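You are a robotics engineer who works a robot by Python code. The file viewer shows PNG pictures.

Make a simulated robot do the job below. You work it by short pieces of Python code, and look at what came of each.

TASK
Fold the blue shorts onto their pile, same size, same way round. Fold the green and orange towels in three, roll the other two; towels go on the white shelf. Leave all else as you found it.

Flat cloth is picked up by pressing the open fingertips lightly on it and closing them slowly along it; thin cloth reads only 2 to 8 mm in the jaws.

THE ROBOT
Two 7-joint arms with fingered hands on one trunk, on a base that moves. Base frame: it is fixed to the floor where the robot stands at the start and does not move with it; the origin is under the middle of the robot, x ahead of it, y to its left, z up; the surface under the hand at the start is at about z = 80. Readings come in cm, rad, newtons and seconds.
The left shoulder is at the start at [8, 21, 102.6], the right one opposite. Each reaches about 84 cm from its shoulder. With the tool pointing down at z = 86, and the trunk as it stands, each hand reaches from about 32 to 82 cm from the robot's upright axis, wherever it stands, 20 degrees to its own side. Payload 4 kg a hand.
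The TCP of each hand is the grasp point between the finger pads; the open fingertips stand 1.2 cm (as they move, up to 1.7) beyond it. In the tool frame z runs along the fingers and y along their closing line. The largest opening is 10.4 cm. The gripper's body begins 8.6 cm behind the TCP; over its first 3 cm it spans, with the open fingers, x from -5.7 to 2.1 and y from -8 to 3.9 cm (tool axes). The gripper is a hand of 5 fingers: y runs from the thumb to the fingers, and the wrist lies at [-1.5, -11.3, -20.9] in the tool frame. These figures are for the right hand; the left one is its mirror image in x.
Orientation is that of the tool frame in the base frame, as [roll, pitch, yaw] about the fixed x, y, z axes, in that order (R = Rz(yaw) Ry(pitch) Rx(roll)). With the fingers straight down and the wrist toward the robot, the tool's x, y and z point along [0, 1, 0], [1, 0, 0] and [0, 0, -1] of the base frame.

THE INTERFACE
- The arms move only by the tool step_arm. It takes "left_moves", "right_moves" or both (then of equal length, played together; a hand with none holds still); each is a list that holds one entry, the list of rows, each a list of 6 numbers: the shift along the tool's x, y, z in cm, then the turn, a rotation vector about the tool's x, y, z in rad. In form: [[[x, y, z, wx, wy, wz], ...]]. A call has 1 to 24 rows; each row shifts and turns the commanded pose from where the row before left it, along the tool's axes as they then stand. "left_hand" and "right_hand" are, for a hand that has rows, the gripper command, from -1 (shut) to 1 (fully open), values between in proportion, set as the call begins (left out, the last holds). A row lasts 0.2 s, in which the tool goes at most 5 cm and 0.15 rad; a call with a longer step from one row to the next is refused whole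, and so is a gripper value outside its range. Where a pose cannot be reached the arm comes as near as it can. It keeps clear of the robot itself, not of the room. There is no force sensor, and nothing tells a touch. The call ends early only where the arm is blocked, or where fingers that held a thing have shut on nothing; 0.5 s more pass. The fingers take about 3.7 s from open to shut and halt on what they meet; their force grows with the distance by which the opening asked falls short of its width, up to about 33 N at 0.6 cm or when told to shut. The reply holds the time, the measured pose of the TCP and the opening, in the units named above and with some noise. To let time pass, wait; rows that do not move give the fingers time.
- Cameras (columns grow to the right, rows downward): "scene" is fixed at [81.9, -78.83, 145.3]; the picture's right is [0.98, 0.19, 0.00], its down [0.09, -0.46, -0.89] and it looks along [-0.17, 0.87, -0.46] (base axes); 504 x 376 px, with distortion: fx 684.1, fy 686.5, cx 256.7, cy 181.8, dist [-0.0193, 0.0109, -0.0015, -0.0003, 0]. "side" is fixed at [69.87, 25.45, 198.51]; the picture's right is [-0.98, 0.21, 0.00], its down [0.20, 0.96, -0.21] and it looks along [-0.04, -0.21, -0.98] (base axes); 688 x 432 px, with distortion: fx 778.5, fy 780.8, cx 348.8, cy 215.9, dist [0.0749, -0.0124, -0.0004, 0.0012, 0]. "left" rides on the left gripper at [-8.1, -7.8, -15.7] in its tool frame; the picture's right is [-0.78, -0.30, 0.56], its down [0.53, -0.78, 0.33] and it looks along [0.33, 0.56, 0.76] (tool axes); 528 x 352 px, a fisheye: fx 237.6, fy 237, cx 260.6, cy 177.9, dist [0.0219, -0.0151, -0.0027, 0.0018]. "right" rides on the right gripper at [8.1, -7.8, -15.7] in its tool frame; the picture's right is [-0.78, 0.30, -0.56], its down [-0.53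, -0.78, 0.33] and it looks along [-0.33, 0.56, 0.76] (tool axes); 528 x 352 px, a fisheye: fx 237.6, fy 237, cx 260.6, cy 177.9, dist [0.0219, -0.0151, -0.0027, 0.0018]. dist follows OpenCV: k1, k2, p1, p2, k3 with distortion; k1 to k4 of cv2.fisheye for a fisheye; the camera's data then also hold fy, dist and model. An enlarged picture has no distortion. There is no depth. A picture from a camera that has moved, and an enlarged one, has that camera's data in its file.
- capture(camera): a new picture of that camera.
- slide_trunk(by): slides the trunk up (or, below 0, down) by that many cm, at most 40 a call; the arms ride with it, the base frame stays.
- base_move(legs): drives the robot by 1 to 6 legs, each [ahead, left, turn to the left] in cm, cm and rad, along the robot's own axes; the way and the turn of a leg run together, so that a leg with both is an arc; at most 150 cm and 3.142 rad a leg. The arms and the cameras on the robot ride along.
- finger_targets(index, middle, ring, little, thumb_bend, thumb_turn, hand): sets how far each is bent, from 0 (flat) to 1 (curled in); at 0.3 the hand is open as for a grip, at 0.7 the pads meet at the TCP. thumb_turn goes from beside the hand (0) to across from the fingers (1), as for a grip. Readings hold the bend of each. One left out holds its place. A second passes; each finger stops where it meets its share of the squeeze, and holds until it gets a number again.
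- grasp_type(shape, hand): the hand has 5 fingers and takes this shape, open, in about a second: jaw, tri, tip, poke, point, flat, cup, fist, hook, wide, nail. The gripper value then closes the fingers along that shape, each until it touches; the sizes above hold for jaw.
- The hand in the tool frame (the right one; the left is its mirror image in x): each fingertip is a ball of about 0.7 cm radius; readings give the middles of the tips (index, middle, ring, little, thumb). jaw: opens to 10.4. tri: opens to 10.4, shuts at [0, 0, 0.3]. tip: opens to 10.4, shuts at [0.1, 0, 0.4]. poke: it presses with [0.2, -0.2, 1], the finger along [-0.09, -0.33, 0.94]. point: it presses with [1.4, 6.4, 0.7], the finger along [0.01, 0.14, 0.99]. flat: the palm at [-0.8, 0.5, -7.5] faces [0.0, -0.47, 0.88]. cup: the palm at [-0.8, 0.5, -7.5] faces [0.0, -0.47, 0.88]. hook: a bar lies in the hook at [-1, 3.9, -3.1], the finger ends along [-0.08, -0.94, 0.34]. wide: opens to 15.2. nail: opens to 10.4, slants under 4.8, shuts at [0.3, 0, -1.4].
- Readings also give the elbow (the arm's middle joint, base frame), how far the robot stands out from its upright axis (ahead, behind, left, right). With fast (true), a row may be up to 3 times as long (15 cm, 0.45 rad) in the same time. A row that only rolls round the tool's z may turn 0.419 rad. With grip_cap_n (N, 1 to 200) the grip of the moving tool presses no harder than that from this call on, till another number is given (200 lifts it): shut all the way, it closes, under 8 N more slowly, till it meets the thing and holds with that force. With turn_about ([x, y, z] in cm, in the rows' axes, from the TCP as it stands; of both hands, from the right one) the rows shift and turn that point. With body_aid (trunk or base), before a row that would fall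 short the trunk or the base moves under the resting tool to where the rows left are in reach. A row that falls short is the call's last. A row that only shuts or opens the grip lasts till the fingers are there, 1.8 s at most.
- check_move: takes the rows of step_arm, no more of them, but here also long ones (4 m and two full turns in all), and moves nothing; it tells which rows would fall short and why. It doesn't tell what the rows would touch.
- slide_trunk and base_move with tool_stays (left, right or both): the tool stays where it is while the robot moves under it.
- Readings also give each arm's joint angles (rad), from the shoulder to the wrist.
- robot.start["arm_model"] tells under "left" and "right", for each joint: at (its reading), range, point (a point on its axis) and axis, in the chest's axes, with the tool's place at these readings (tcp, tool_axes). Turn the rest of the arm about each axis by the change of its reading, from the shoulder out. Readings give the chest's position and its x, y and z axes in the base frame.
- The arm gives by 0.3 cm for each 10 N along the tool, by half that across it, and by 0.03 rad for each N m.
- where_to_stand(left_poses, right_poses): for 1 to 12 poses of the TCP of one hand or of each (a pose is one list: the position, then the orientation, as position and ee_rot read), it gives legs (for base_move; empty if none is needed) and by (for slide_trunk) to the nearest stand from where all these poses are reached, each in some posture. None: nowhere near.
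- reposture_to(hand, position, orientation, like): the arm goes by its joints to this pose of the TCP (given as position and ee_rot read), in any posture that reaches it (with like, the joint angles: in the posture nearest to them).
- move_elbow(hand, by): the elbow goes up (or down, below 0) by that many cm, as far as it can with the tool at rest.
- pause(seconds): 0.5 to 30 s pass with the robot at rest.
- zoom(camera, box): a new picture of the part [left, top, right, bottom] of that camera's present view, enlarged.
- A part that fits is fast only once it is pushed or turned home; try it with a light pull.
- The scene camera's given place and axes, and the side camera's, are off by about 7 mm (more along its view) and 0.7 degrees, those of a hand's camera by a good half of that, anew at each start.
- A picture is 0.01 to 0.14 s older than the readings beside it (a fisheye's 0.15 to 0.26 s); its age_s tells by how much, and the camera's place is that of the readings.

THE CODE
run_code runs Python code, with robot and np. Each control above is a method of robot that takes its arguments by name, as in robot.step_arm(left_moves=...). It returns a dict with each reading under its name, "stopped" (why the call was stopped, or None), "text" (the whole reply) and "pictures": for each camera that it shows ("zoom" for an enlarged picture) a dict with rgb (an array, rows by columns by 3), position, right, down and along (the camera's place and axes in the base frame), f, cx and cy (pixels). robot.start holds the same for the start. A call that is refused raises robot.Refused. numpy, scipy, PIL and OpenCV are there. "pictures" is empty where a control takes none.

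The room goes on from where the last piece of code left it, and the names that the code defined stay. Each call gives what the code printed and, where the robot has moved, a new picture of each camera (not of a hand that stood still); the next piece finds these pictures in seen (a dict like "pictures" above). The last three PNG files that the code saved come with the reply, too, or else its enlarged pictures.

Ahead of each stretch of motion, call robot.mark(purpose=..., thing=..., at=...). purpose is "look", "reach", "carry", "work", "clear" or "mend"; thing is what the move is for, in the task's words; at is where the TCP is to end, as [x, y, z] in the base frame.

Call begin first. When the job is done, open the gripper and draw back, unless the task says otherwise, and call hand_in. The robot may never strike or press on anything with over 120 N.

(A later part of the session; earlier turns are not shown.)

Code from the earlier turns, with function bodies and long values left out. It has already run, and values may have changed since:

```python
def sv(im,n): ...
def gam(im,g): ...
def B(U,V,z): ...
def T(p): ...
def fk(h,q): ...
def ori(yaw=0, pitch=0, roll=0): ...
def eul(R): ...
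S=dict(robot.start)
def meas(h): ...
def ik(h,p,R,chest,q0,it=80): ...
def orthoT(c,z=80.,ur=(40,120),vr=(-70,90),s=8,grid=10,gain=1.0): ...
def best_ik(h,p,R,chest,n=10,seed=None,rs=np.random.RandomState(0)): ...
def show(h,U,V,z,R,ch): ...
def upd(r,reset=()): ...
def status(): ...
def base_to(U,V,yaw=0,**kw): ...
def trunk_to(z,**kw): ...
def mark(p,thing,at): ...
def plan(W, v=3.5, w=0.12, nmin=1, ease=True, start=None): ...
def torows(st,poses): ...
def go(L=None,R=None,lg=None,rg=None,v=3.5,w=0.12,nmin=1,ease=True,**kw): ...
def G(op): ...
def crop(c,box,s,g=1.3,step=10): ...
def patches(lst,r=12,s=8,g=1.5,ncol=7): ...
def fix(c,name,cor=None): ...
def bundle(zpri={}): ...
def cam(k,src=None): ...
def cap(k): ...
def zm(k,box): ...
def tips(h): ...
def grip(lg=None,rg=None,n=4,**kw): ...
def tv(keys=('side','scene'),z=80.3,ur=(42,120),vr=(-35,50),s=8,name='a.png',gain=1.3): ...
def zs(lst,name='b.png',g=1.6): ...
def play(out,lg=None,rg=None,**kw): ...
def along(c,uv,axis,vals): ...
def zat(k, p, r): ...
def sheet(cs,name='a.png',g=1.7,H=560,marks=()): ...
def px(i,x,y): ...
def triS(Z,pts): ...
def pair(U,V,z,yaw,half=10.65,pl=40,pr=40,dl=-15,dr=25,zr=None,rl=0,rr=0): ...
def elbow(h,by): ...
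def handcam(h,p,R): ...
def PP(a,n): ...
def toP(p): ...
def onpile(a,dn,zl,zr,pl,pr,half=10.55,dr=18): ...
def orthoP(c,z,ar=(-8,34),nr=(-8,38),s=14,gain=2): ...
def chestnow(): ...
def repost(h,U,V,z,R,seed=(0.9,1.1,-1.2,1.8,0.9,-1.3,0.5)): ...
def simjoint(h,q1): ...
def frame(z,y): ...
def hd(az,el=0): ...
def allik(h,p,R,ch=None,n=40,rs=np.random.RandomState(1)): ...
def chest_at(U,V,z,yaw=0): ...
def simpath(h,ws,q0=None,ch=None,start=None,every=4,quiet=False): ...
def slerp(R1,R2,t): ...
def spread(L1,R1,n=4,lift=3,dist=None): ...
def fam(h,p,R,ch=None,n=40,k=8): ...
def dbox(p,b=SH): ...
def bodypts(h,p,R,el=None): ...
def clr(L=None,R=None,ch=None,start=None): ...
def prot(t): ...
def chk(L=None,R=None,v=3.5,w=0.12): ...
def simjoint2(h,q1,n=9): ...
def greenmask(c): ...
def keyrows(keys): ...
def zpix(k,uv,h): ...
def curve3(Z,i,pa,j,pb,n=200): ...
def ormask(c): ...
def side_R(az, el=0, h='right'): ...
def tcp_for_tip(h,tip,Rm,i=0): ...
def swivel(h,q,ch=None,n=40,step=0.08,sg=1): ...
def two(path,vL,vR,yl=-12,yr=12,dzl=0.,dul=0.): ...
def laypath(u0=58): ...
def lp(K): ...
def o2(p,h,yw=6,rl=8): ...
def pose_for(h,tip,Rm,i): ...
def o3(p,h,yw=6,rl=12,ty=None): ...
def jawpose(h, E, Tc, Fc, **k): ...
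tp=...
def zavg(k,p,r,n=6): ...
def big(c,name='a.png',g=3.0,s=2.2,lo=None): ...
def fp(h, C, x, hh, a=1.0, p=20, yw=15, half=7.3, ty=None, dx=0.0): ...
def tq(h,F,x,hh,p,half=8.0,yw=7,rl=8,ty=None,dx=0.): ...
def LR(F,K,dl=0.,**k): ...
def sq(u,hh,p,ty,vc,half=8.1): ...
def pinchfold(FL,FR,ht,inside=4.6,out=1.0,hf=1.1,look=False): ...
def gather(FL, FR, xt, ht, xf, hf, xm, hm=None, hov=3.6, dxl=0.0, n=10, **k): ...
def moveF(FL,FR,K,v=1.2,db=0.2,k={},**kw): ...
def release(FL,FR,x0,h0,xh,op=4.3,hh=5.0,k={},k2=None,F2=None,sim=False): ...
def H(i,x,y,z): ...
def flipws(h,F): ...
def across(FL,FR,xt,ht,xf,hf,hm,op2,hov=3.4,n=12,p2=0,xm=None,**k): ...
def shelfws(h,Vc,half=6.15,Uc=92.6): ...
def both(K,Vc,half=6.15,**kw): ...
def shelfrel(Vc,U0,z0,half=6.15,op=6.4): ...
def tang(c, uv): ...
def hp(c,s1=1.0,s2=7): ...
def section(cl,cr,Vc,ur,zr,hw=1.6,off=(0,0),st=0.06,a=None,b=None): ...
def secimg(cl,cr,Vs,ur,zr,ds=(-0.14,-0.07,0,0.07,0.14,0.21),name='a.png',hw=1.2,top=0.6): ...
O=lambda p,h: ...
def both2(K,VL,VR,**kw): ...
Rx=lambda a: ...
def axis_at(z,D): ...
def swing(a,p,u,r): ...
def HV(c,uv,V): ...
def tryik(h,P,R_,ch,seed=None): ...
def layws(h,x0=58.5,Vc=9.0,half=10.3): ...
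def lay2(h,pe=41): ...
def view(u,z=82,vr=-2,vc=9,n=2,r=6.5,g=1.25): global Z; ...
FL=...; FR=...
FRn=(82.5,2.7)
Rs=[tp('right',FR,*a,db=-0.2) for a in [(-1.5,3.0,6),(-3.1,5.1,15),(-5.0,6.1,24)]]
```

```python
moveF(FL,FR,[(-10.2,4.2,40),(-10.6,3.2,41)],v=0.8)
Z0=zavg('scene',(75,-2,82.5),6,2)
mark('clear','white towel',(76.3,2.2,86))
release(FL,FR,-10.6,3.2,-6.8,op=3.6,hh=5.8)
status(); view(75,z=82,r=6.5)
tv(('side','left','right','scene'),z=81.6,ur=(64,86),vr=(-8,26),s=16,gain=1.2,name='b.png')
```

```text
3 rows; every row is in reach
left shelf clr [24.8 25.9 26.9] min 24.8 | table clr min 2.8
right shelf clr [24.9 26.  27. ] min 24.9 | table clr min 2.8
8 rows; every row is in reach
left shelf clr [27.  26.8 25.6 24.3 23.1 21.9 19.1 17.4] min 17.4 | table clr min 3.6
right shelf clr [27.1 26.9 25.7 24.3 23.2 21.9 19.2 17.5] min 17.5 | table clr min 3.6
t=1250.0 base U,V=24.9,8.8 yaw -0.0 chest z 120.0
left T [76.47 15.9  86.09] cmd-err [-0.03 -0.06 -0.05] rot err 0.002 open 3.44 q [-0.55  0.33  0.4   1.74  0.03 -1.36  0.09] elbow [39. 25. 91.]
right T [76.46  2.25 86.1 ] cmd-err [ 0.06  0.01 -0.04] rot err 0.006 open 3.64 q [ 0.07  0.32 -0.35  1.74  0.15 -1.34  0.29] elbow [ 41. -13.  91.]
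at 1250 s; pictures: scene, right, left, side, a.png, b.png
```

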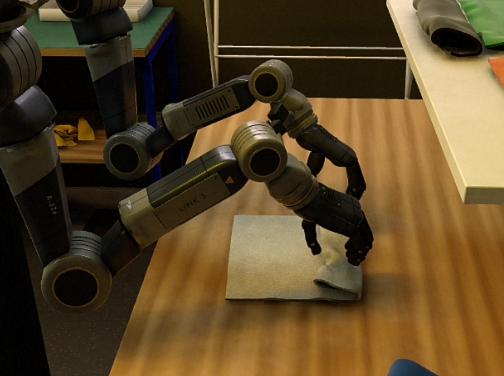

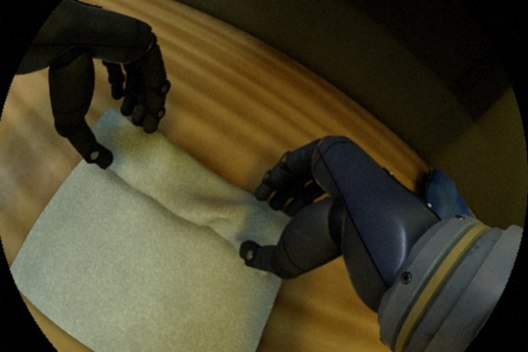

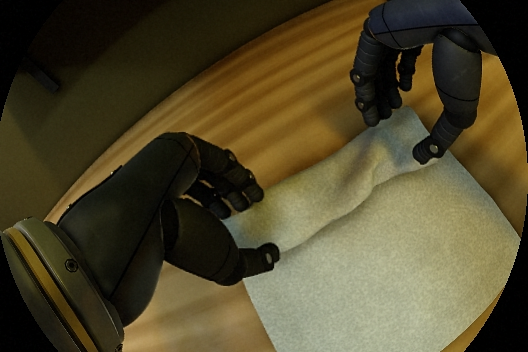

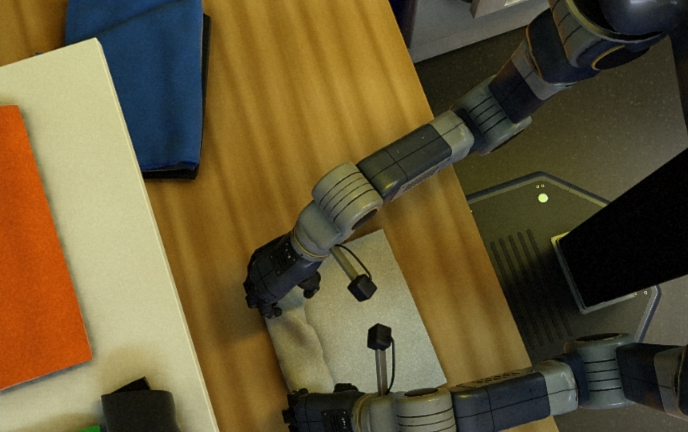

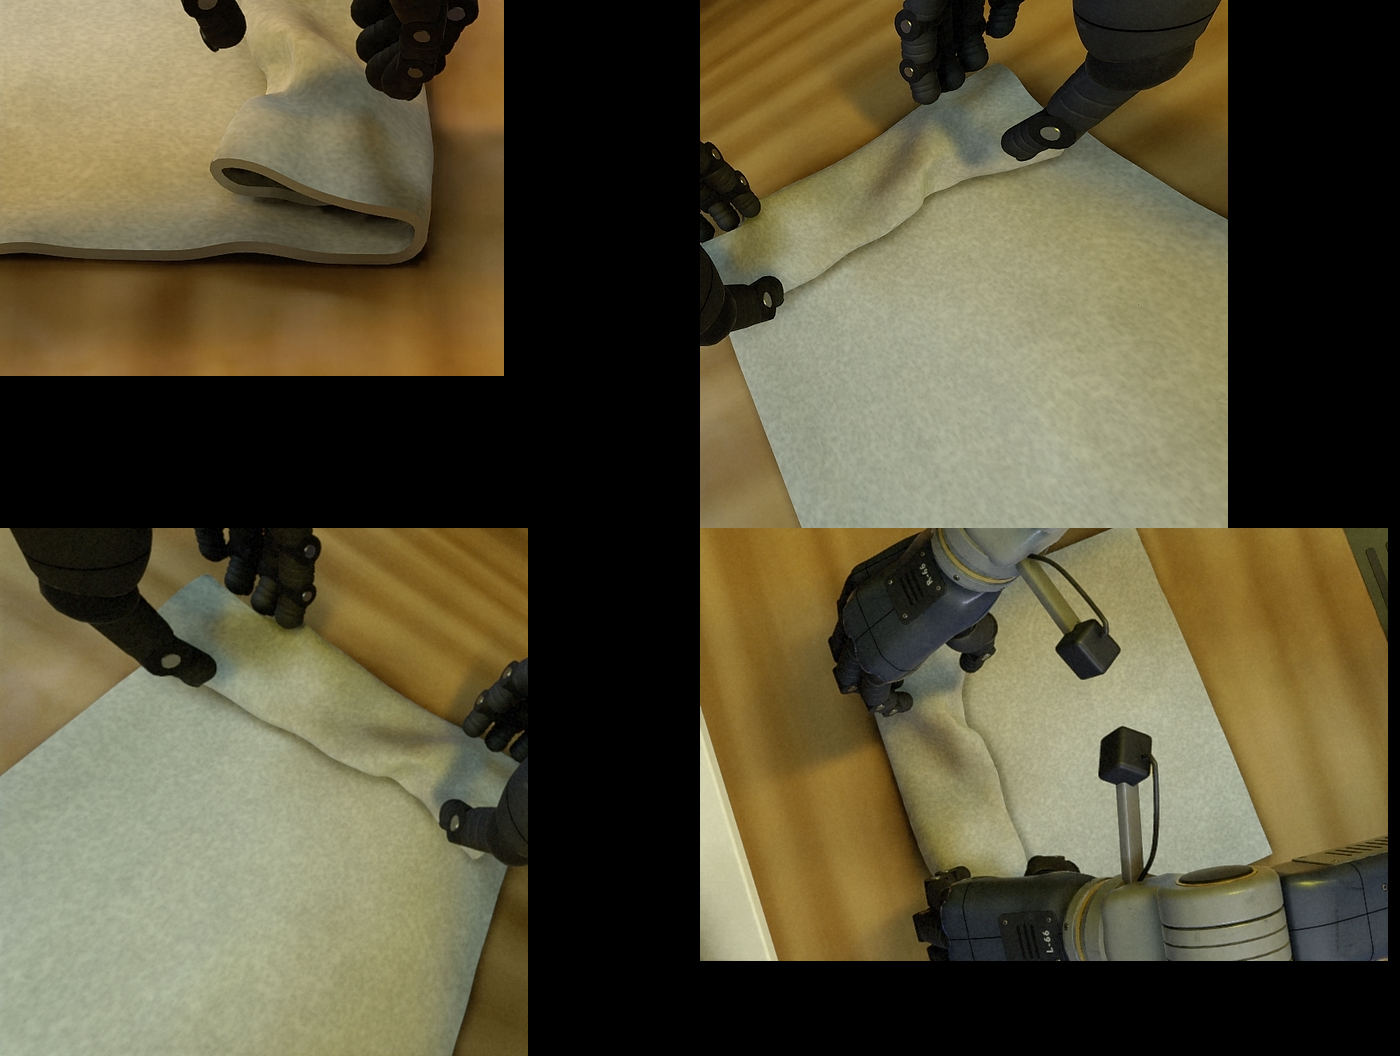

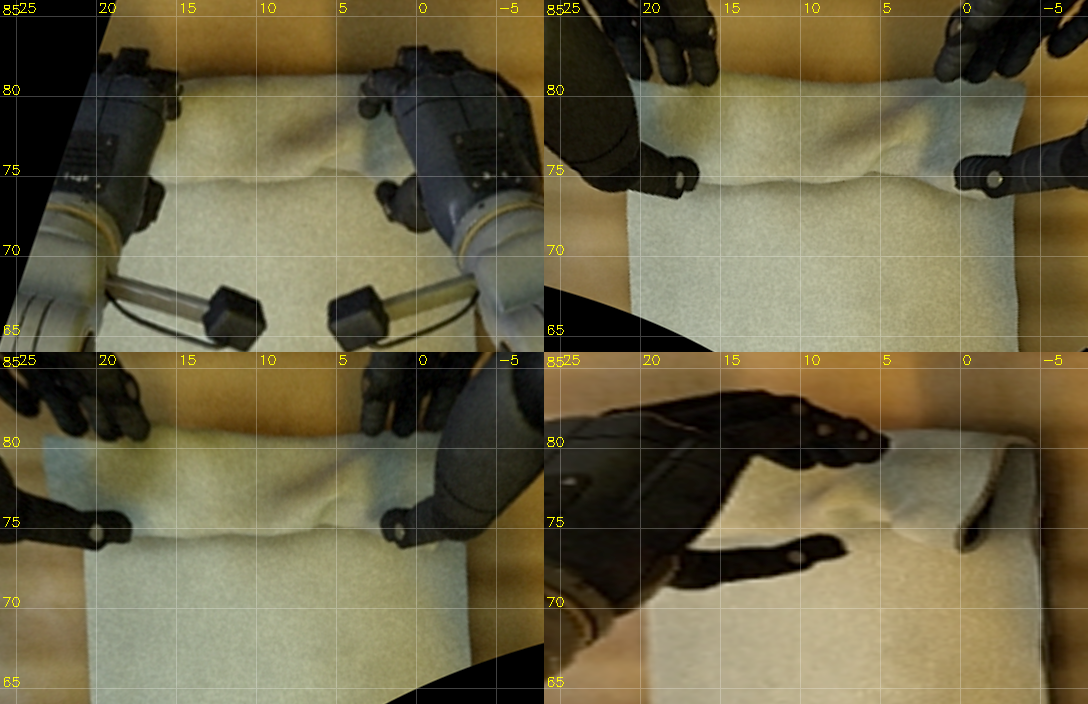

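```python
FL=(81.2,16.3); FR=(80.9,2.6)
if pinchfold(FL,FR,1.7,inside=3.7,hf=1.1):
    FL=(81.0,16.0); FR=(81.0,2.2)
    moveF(FL,FR,[(-1.8,3.2,6),(-3.4,5.7,16),(-5.8,6.8,26)])
status(); view(75,z=83.5,r=6.5)
```

```text
4 rows; every row is in reach
left shelf clr [15.5 13.1 12.6 12.7] min 12.6 | table clr min 2.8
right shelf clr [15.7 13.3 13.  13.2] min 13.0 | table clr min 2.9
[[82.3  16.97 81.16]
 [77.34 16.49 81.92]] [[82.02  1.84 80.89]
 [77.18  2.2  81.82]] 3.44 3.5
open 0.0 0.0
7 rows; every row is in reach
left shelf clr [13.8 15.8 18.2 19.4 20.1 20.6 21. ] min 13.8 | table clr min 3.1
right shelf clr [14.2 16.1 18.2 19.4 20.1 20.6 21. ] min 14.2 | table clr min 3.2
t=1257.4 base U,V=24.9,8.8 yaw -0.0 chest z 120.0
left T [75.18 16.08 86.77] cmd-err [-0.02 -0.12 -0.03] rot err 0.006 open 0.0 q [-0.66 -0.06  0.32  1.9  -0.15 -0.75  0.42] elbow [30. 32. 90.]
right T [75.29  2.05 86.81] cmd-err [0.09 0.05 0.01] rot err 0.007 open 0.0 q [ 0.05 -0.06 -0.35  1.9  -0.12 -0.74  0.34] elbow [ 29. -13.  90.]
at 1257 s; pictures: scene, right, left, side, a.png
```

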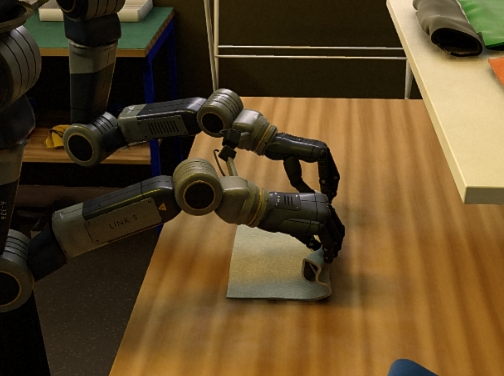

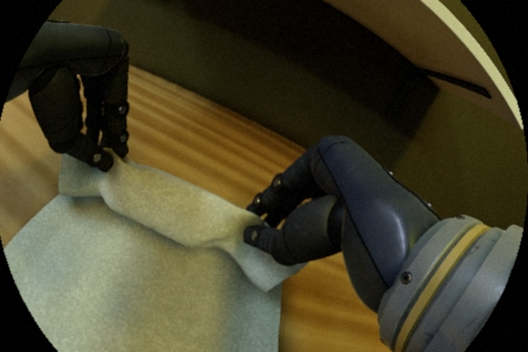

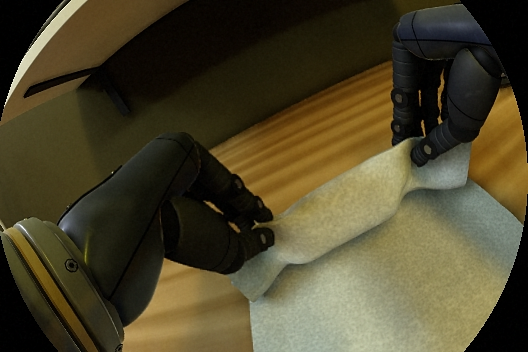

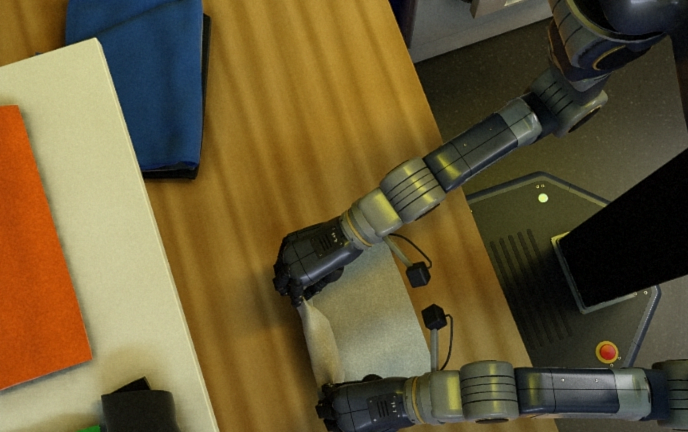

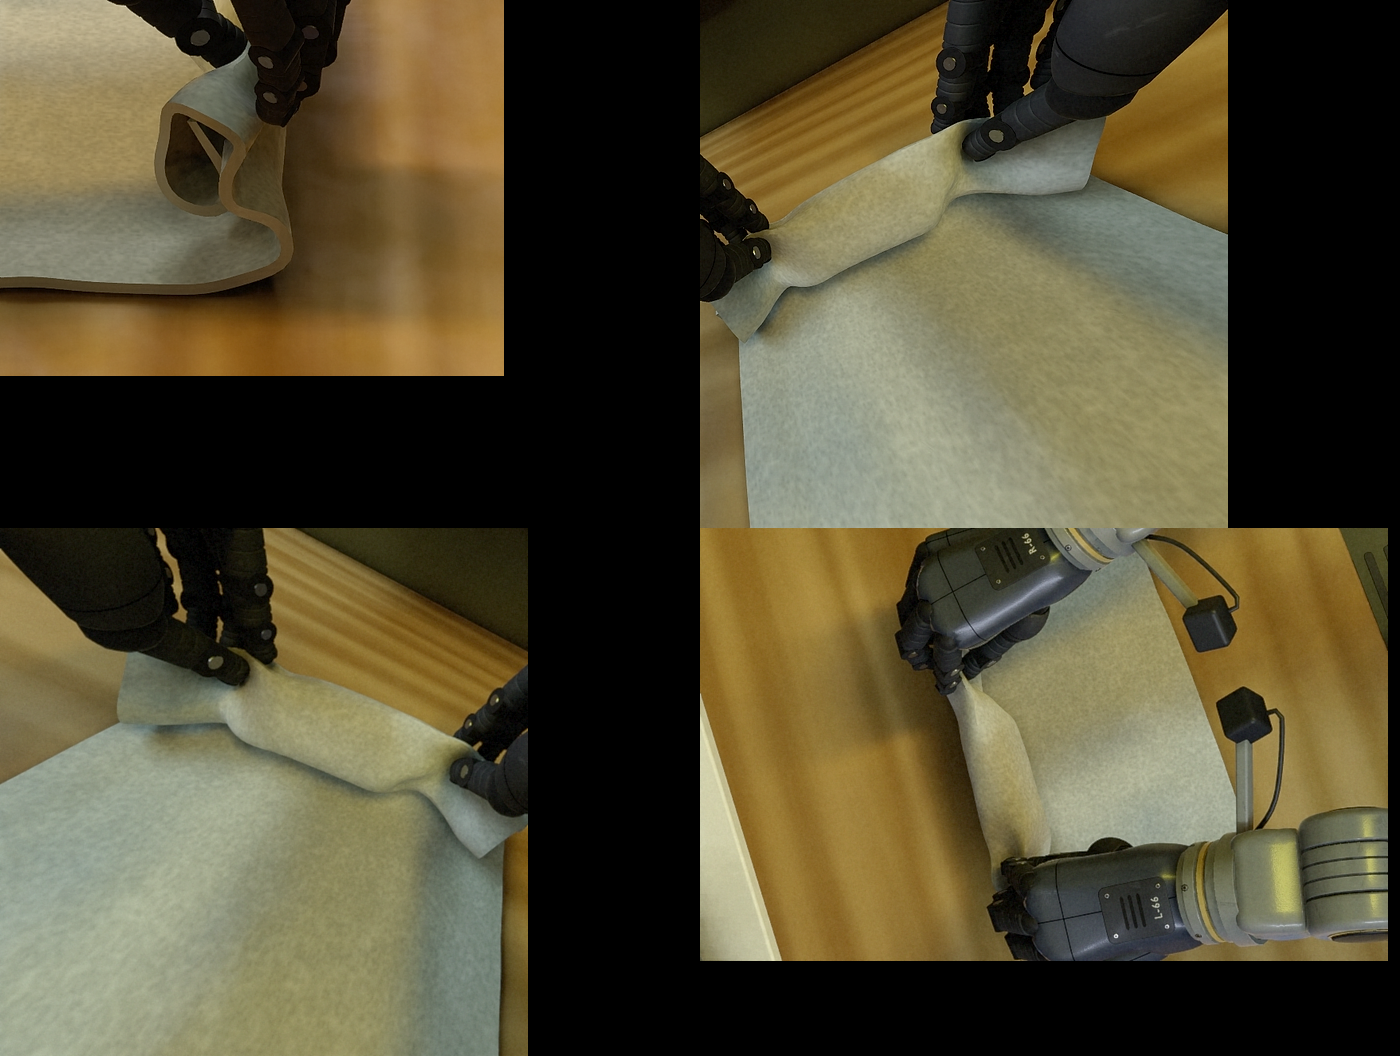

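```python
moveF(FL,FR,[(-5.0,5.6,35),(-5.0,4.5,40),(-7.3,4.25,41),(-9.8,3.9,41),(-11.4,3.4,41)],v=0.8,w=0.08)
status(); view(71,z=82.5,r=6.5)
```

```text
6 rows; every row is in reach
left shelf clr [21.3 22.1 23.7 25.7 27.4 28.5] min 21.3 | table clr min 3.0
right shelf clr [21.3 22.1 23.7 25.7 27.4 28.5] min 21.3 | table clr min 3.0
t=1260.3 base U,V=24.9,8.8 yaw -0.0 chest z 119.9
left T [69.5  16.06 83.49] cmd-err [-0.1  -0.14  0.09] rot err 0.005 open 0.0 q [-0.48 -0.39 -0.02  1.84 -1.3  -0.36  1.56] elbow [21. 36. 93.]
right T [69.66  2.04 83.42] cmd-err [0.06 0.04 0.02] rot err 0.006 open 0.0 q [ 0.29 -0.47 -0.48  1.84 -0.75 -0.07  0.76] elbow [18. -9. 94.]
at 1260 s; pictures: scene, right, left, side, a.png
```

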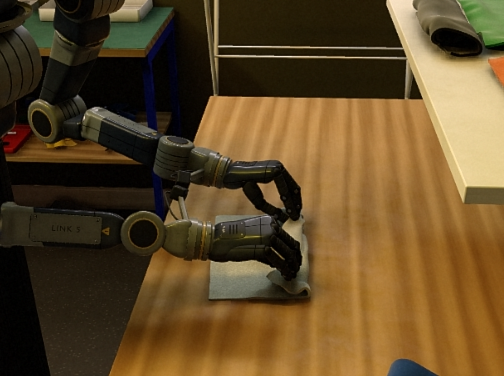

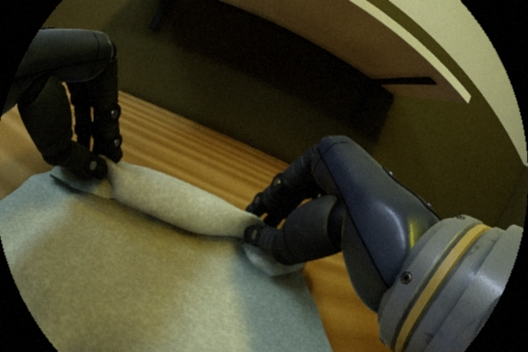

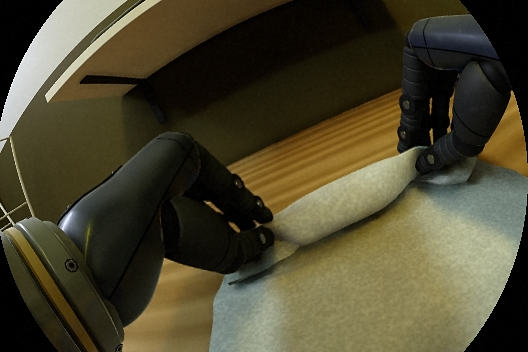

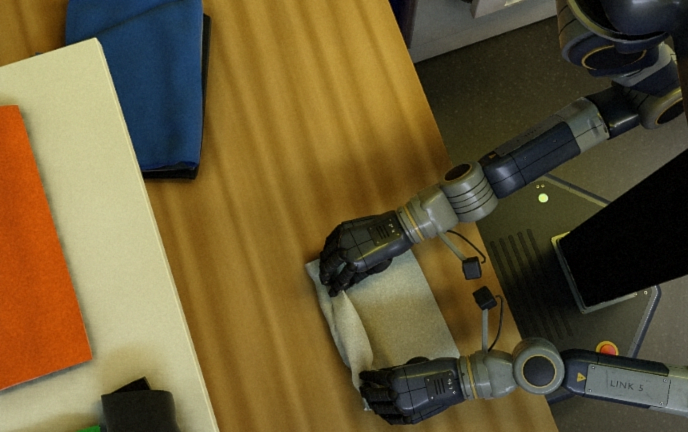

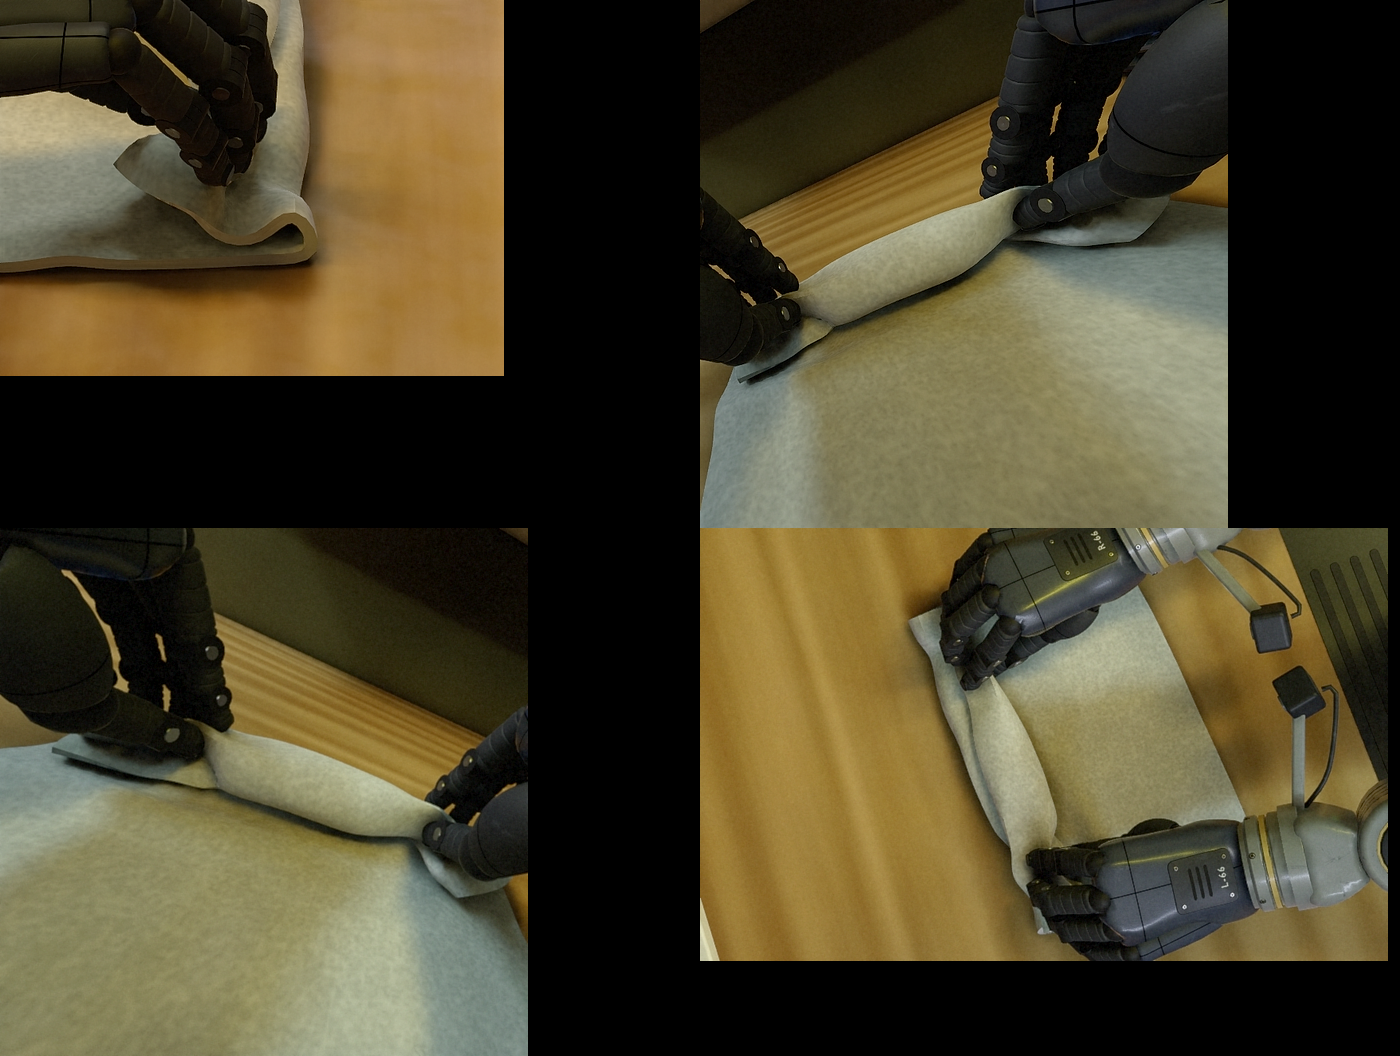

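```python
mark('clear','white towel',(71.5,2.2,86.5))
release(FL,FR,-11.4,3.4,-10.0,op=4.0,hh=6.3)
status(); view(70,z=82,r=6.5)
tv(('side','left','right','scene'),z=81.7,ur=(54,80),vr=(-8,26),s=16,gain=1.2,name='b.png')
```

```text
8 rows; every row is in reach
left shelf clr [28.7 28.9 27.9 26.6 25.3 24.4 22.6 21. ] min 21.0 | table clr min 3.7
right shelf clr [28.7 28.9 27.9 26.6 25.3 24.4 22.6 21. ] min 21.0 | table clr min 3.7
t=1263.1 base U,V=24.9,8.8 yaw -0.0 chest z 119.9
left T [70.97 15.93 86.58] cmd-err [-0.03 -0.13 -0.06] rot err 0.002 open 3.98 q [-0.7   0.17  0.48  1.94  0.03 -1.4   0.17] elbow [35. 27. 90.]
right T [71.03  2.15 86.67] cmd-err [0.03 0.02 0.03] rot err 0.006 open 4.14 q [-0.17  0.16 -0.1   1.94  0.08 -1.4   0.26] elbow [ 36. -12.  90.]
at 1263 s; pictures: scene, right, left, side, a.png, b.png
```

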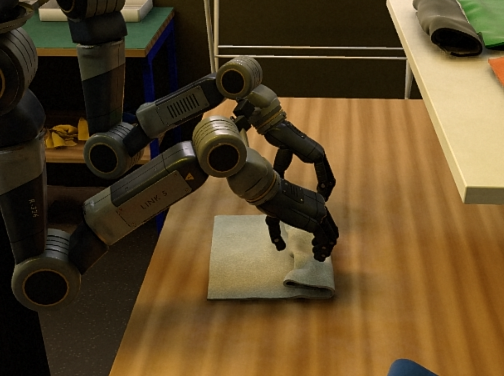

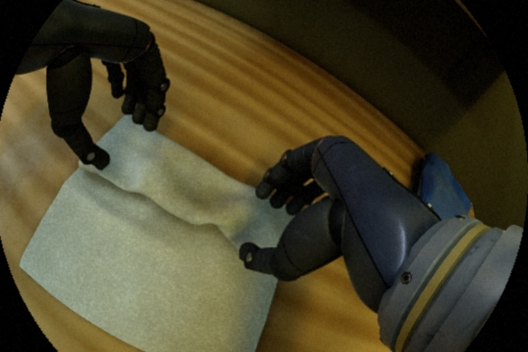

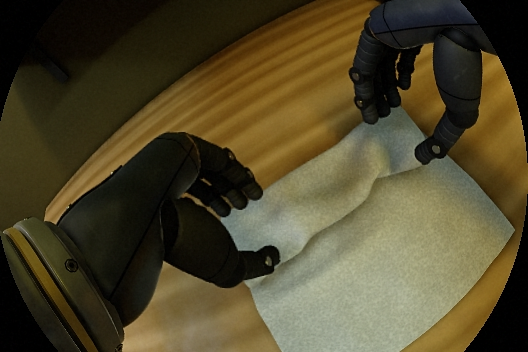

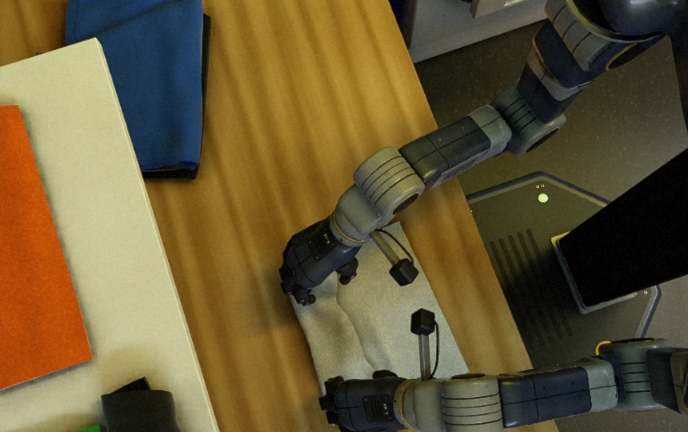

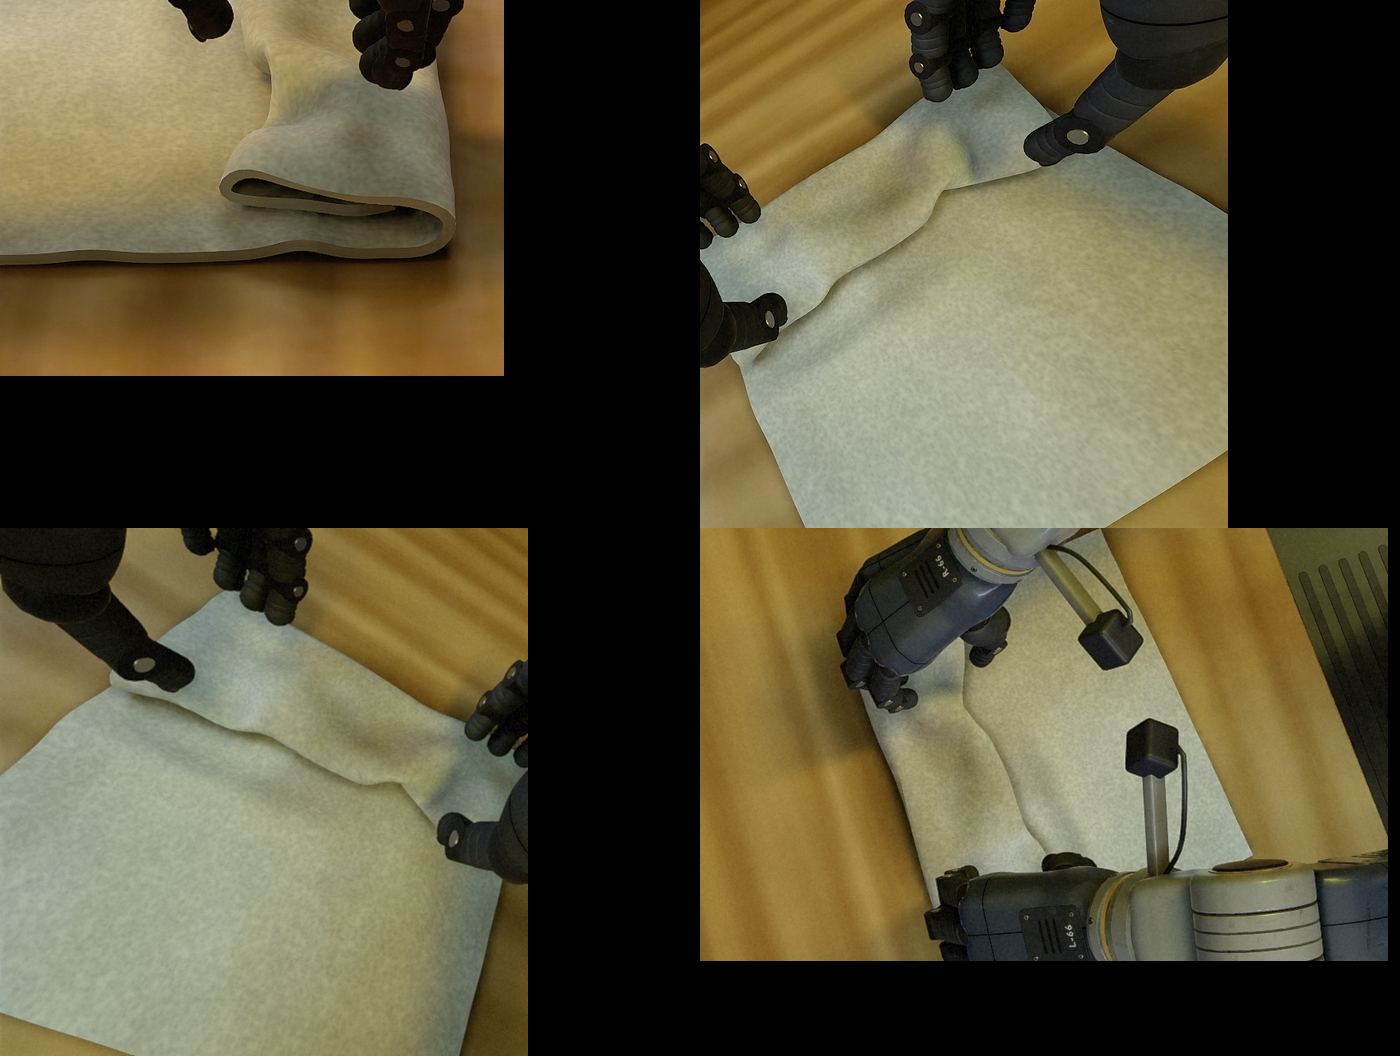

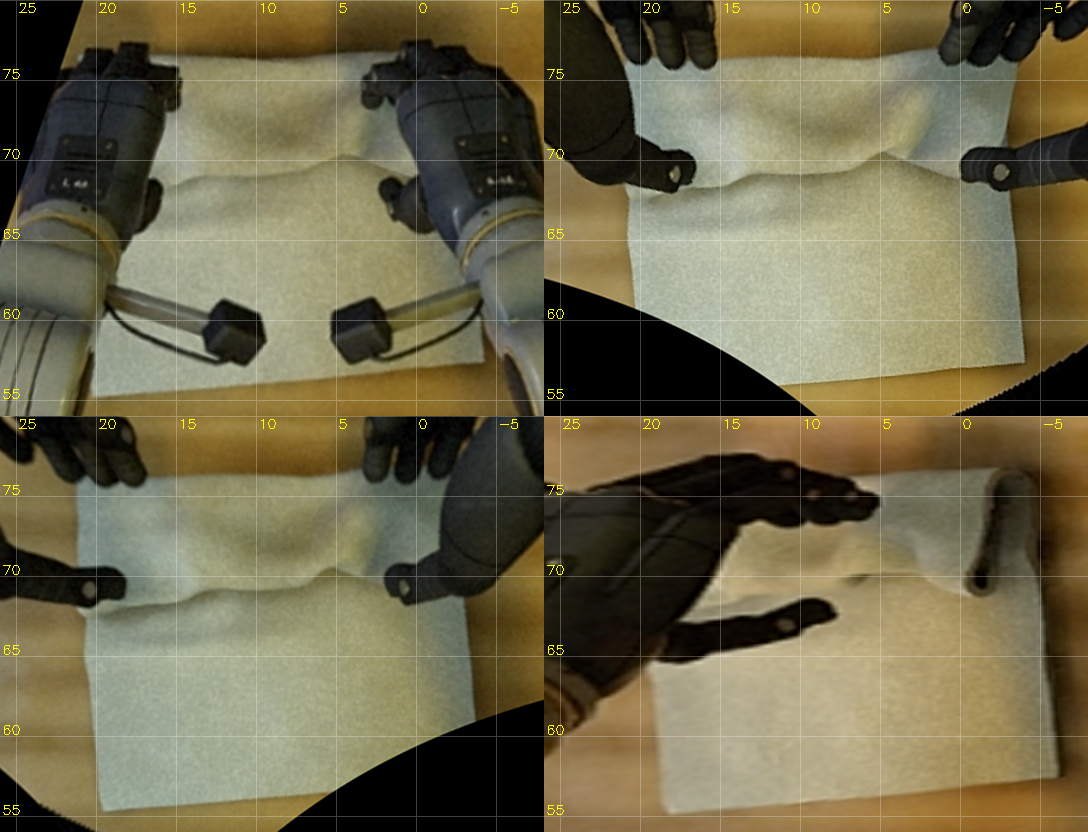

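```python
TY=1.5
FL=(76.4,17.5); FR=(76.8,1.2)
if pinchfold(FL,FR,1.6,inside=2.5,hf=1.1):
    FL=(76.4,17.4); FR=(76.8,0.9)
    moveF(FL,FR,[(-1.2,3.0,5),(-3.2,5.9,14),(-6.2,7.4,24)],db=0.3)
status(); view(70,z=83.5,r=6.5)
```

```text
4 rows; every row is in reach
left shelf clr [19.7 17.4 16.4 16.2] min 16.2 | table clr min 2.7
right shelf clr [19.6 16.8 15.8 15.8] min 15.8 | table clr min 2.8
[[77.39 18.25 80.89]
 [73.53 17.55 81.75]] [[78.13  0.39 80.79]
 [74.24  0.91 81.7 ]] 2.24 2.16
open 0.0 0.0
7 rows; every row is in reach
left shelf clr [17.3 19.2 21.5 21.8 22.2 22.9 23.6] min 17.3 | table clr min 2.9
right shelf clr [16.8 18.7 20.8 21.4 21.9 22.6 23.3] min 16.8 | table clr min 3.0
t=1270.6 base U,V=24.9,8.8 yaw -0.0 chest z 120.0
left T [70.09 17.46 87.41] cmd-err [-0.1  -0.08  0.01] rot err 0.002 open 0.0 q [-0.78 -0.24  0.36  2.07 -0.22 -0.81  0.58] elbow [26. 36. 91.]
right T [70.68  0.48 87.37] cmd-err [ 0.07  0.04 -0.03] rot err 0.004 open 0.0 q [-0.15 -0.21 -0.11  2.06 -0.03 -0.77  0.25] elbow [ 25. -14.  91.]
at 1271 s; pictures: scene, right, left, side, a.png
```

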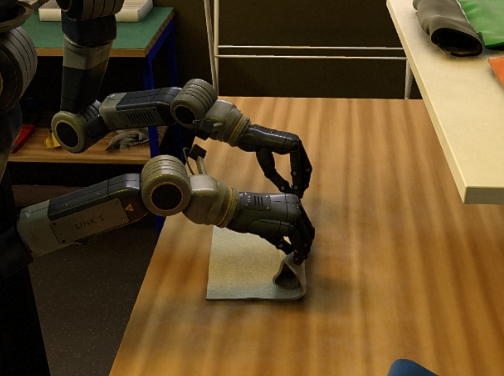

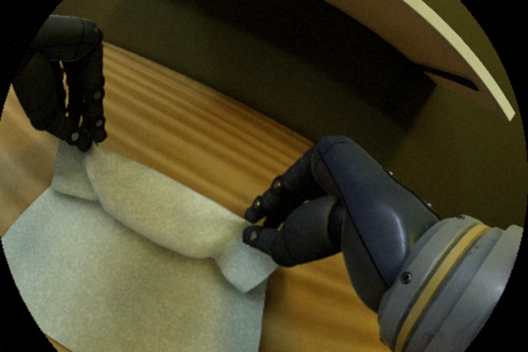

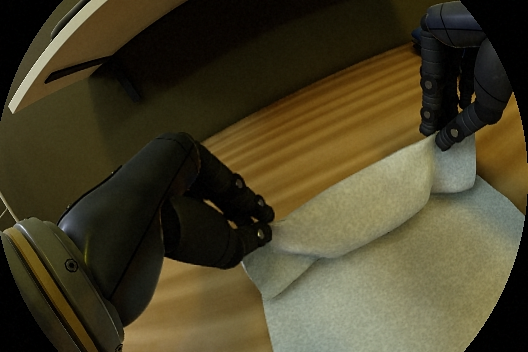

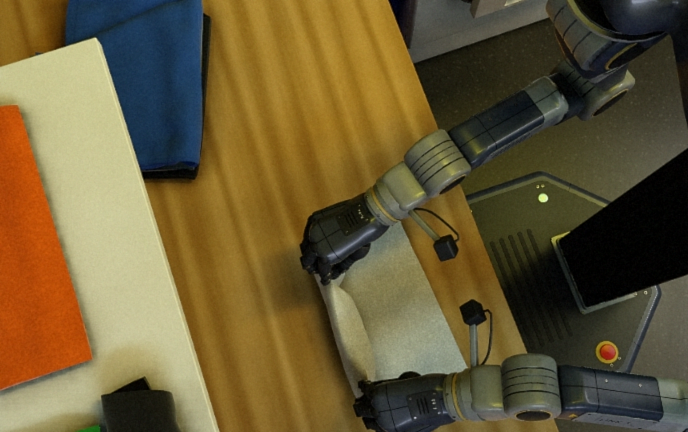

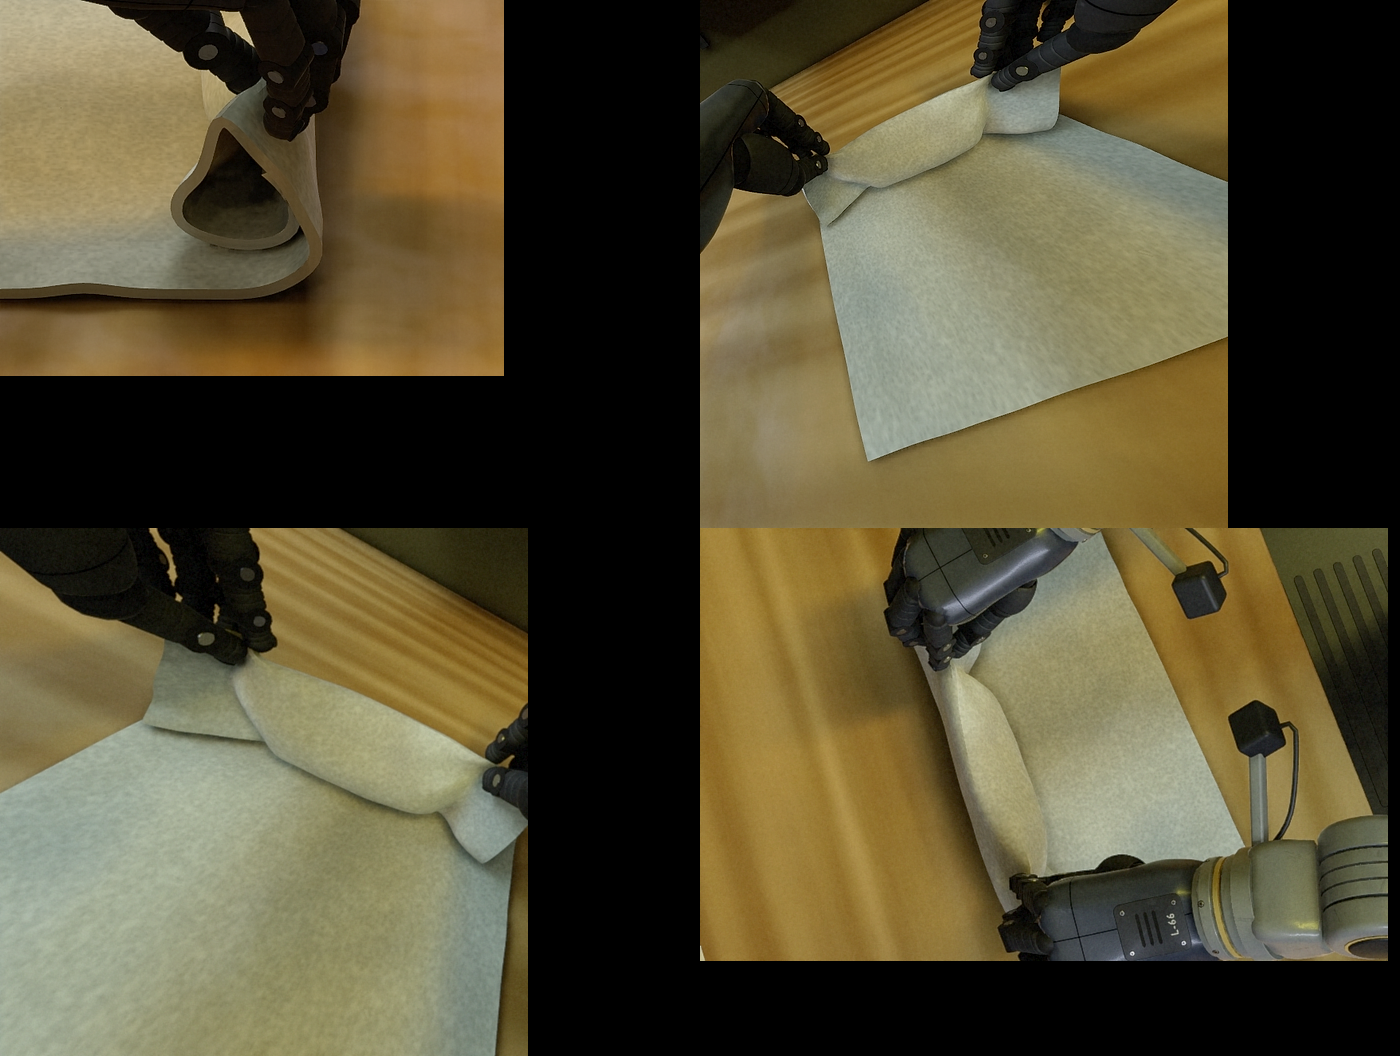

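```python
status()
import inspect
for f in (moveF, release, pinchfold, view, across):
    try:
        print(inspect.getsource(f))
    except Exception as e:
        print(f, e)
```

```text
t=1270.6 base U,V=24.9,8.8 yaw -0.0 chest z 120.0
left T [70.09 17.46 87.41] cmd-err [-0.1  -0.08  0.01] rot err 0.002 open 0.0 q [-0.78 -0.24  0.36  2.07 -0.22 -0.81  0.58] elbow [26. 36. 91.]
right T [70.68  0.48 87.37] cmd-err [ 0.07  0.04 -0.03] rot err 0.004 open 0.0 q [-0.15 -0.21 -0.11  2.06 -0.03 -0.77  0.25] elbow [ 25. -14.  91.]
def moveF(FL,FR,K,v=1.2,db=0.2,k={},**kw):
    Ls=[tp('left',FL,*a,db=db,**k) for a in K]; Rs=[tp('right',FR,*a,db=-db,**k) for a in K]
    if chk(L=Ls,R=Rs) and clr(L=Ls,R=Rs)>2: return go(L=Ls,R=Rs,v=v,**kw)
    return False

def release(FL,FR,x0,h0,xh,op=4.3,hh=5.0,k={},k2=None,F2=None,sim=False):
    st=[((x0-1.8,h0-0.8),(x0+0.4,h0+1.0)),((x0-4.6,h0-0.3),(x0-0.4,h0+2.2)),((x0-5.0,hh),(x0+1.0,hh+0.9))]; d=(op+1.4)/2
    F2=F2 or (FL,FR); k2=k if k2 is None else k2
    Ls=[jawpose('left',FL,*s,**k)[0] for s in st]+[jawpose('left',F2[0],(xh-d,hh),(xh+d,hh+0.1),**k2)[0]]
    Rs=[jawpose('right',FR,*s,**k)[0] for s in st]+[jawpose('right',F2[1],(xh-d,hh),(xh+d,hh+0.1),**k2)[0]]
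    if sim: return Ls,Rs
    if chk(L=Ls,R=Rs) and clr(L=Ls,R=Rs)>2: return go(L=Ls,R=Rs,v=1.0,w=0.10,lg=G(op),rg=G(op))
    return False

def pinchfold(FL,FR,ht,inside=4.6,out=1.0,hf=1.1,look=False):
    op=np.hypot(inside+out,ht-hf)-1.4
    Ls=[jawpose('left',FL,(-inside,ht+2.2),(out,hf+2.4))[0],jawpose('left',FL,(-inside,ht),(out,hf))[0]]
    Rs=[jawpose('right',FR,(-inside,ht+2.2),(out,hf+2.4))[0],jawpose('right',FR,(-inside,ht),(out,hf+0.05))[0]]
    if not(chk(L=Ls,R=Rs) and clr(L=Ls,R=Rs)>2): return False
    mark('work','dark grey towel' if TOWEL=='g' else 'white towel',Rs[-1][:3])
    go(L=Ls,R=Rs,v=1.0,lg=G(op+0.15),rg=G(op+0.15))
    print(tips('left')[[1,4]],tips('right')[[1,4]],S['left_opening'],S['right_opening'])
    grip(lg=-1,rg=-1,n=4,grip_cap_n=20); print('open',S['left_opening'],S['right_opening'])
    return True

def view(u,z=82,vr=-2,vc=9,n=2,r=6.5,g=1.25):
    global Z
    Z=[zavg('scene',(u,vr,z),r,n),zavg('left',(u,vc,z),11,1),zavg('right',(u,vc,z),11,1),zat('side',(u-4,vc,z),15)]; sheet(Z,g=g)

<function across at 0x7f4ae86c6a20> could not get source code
at 1271 s; pictures: none, as the robot has not moved
```

```python
view(68,83)
```

```text
at 1271 s; pictures: a.png
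```

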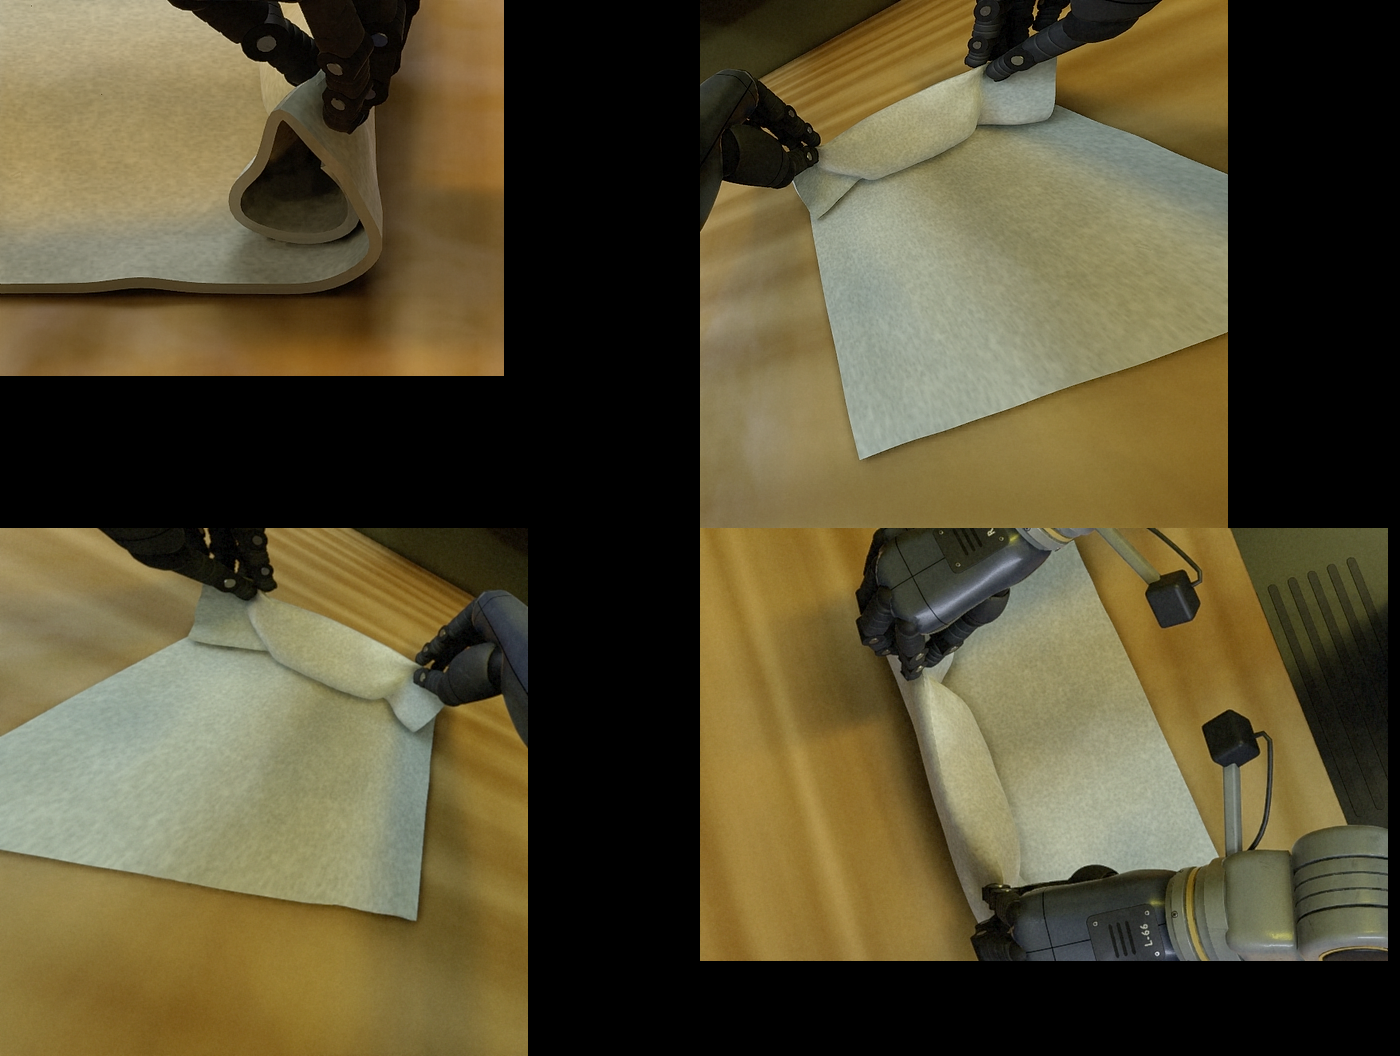

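```python
mark('work','white towel',tp('right',FR,-13.2,3.1,41,db=-0.3)[:3])
r=moveF(FL,FR,[(-9.5,6.8,31),(-12.0,4.9,37),(-13.2,3.1,41)],db=0.3)
status(); view(65,82.5)
```

```text
5 rows; every row is in reach
left shelf clr [24.6 26.8 29.3 31.7 32.9] min 24.6 | table clr min 2.7
right shelf clr [24.3 26.4 29.  31.4 32.6] min 24.3 | table clr min 2.7
t=1273.4 base U,V=24.9,8.8 yaw -0.0 chest z 119.9
left T [63.1  17.22 83.07] cmd-err [-0.1  -0.13 -0.03] rot err 0.007 open 0.0 q [-0.49 -0.6  -0.12  1.92 -1.65 -0.46  1.9 ] elbow [17. 39. 96.]
right T [63.66  0.22 83.12] cmd-err [ 0.05 -0.03  0.02] rot err 0.002 open 0.0 q [ 0.12 -0.67 -0.28  1.93 -0.36  0.08  0.39] elbow [ 13. -10.  98.]
at 1273 s; pictures: scene, right, left, side, a.png
```

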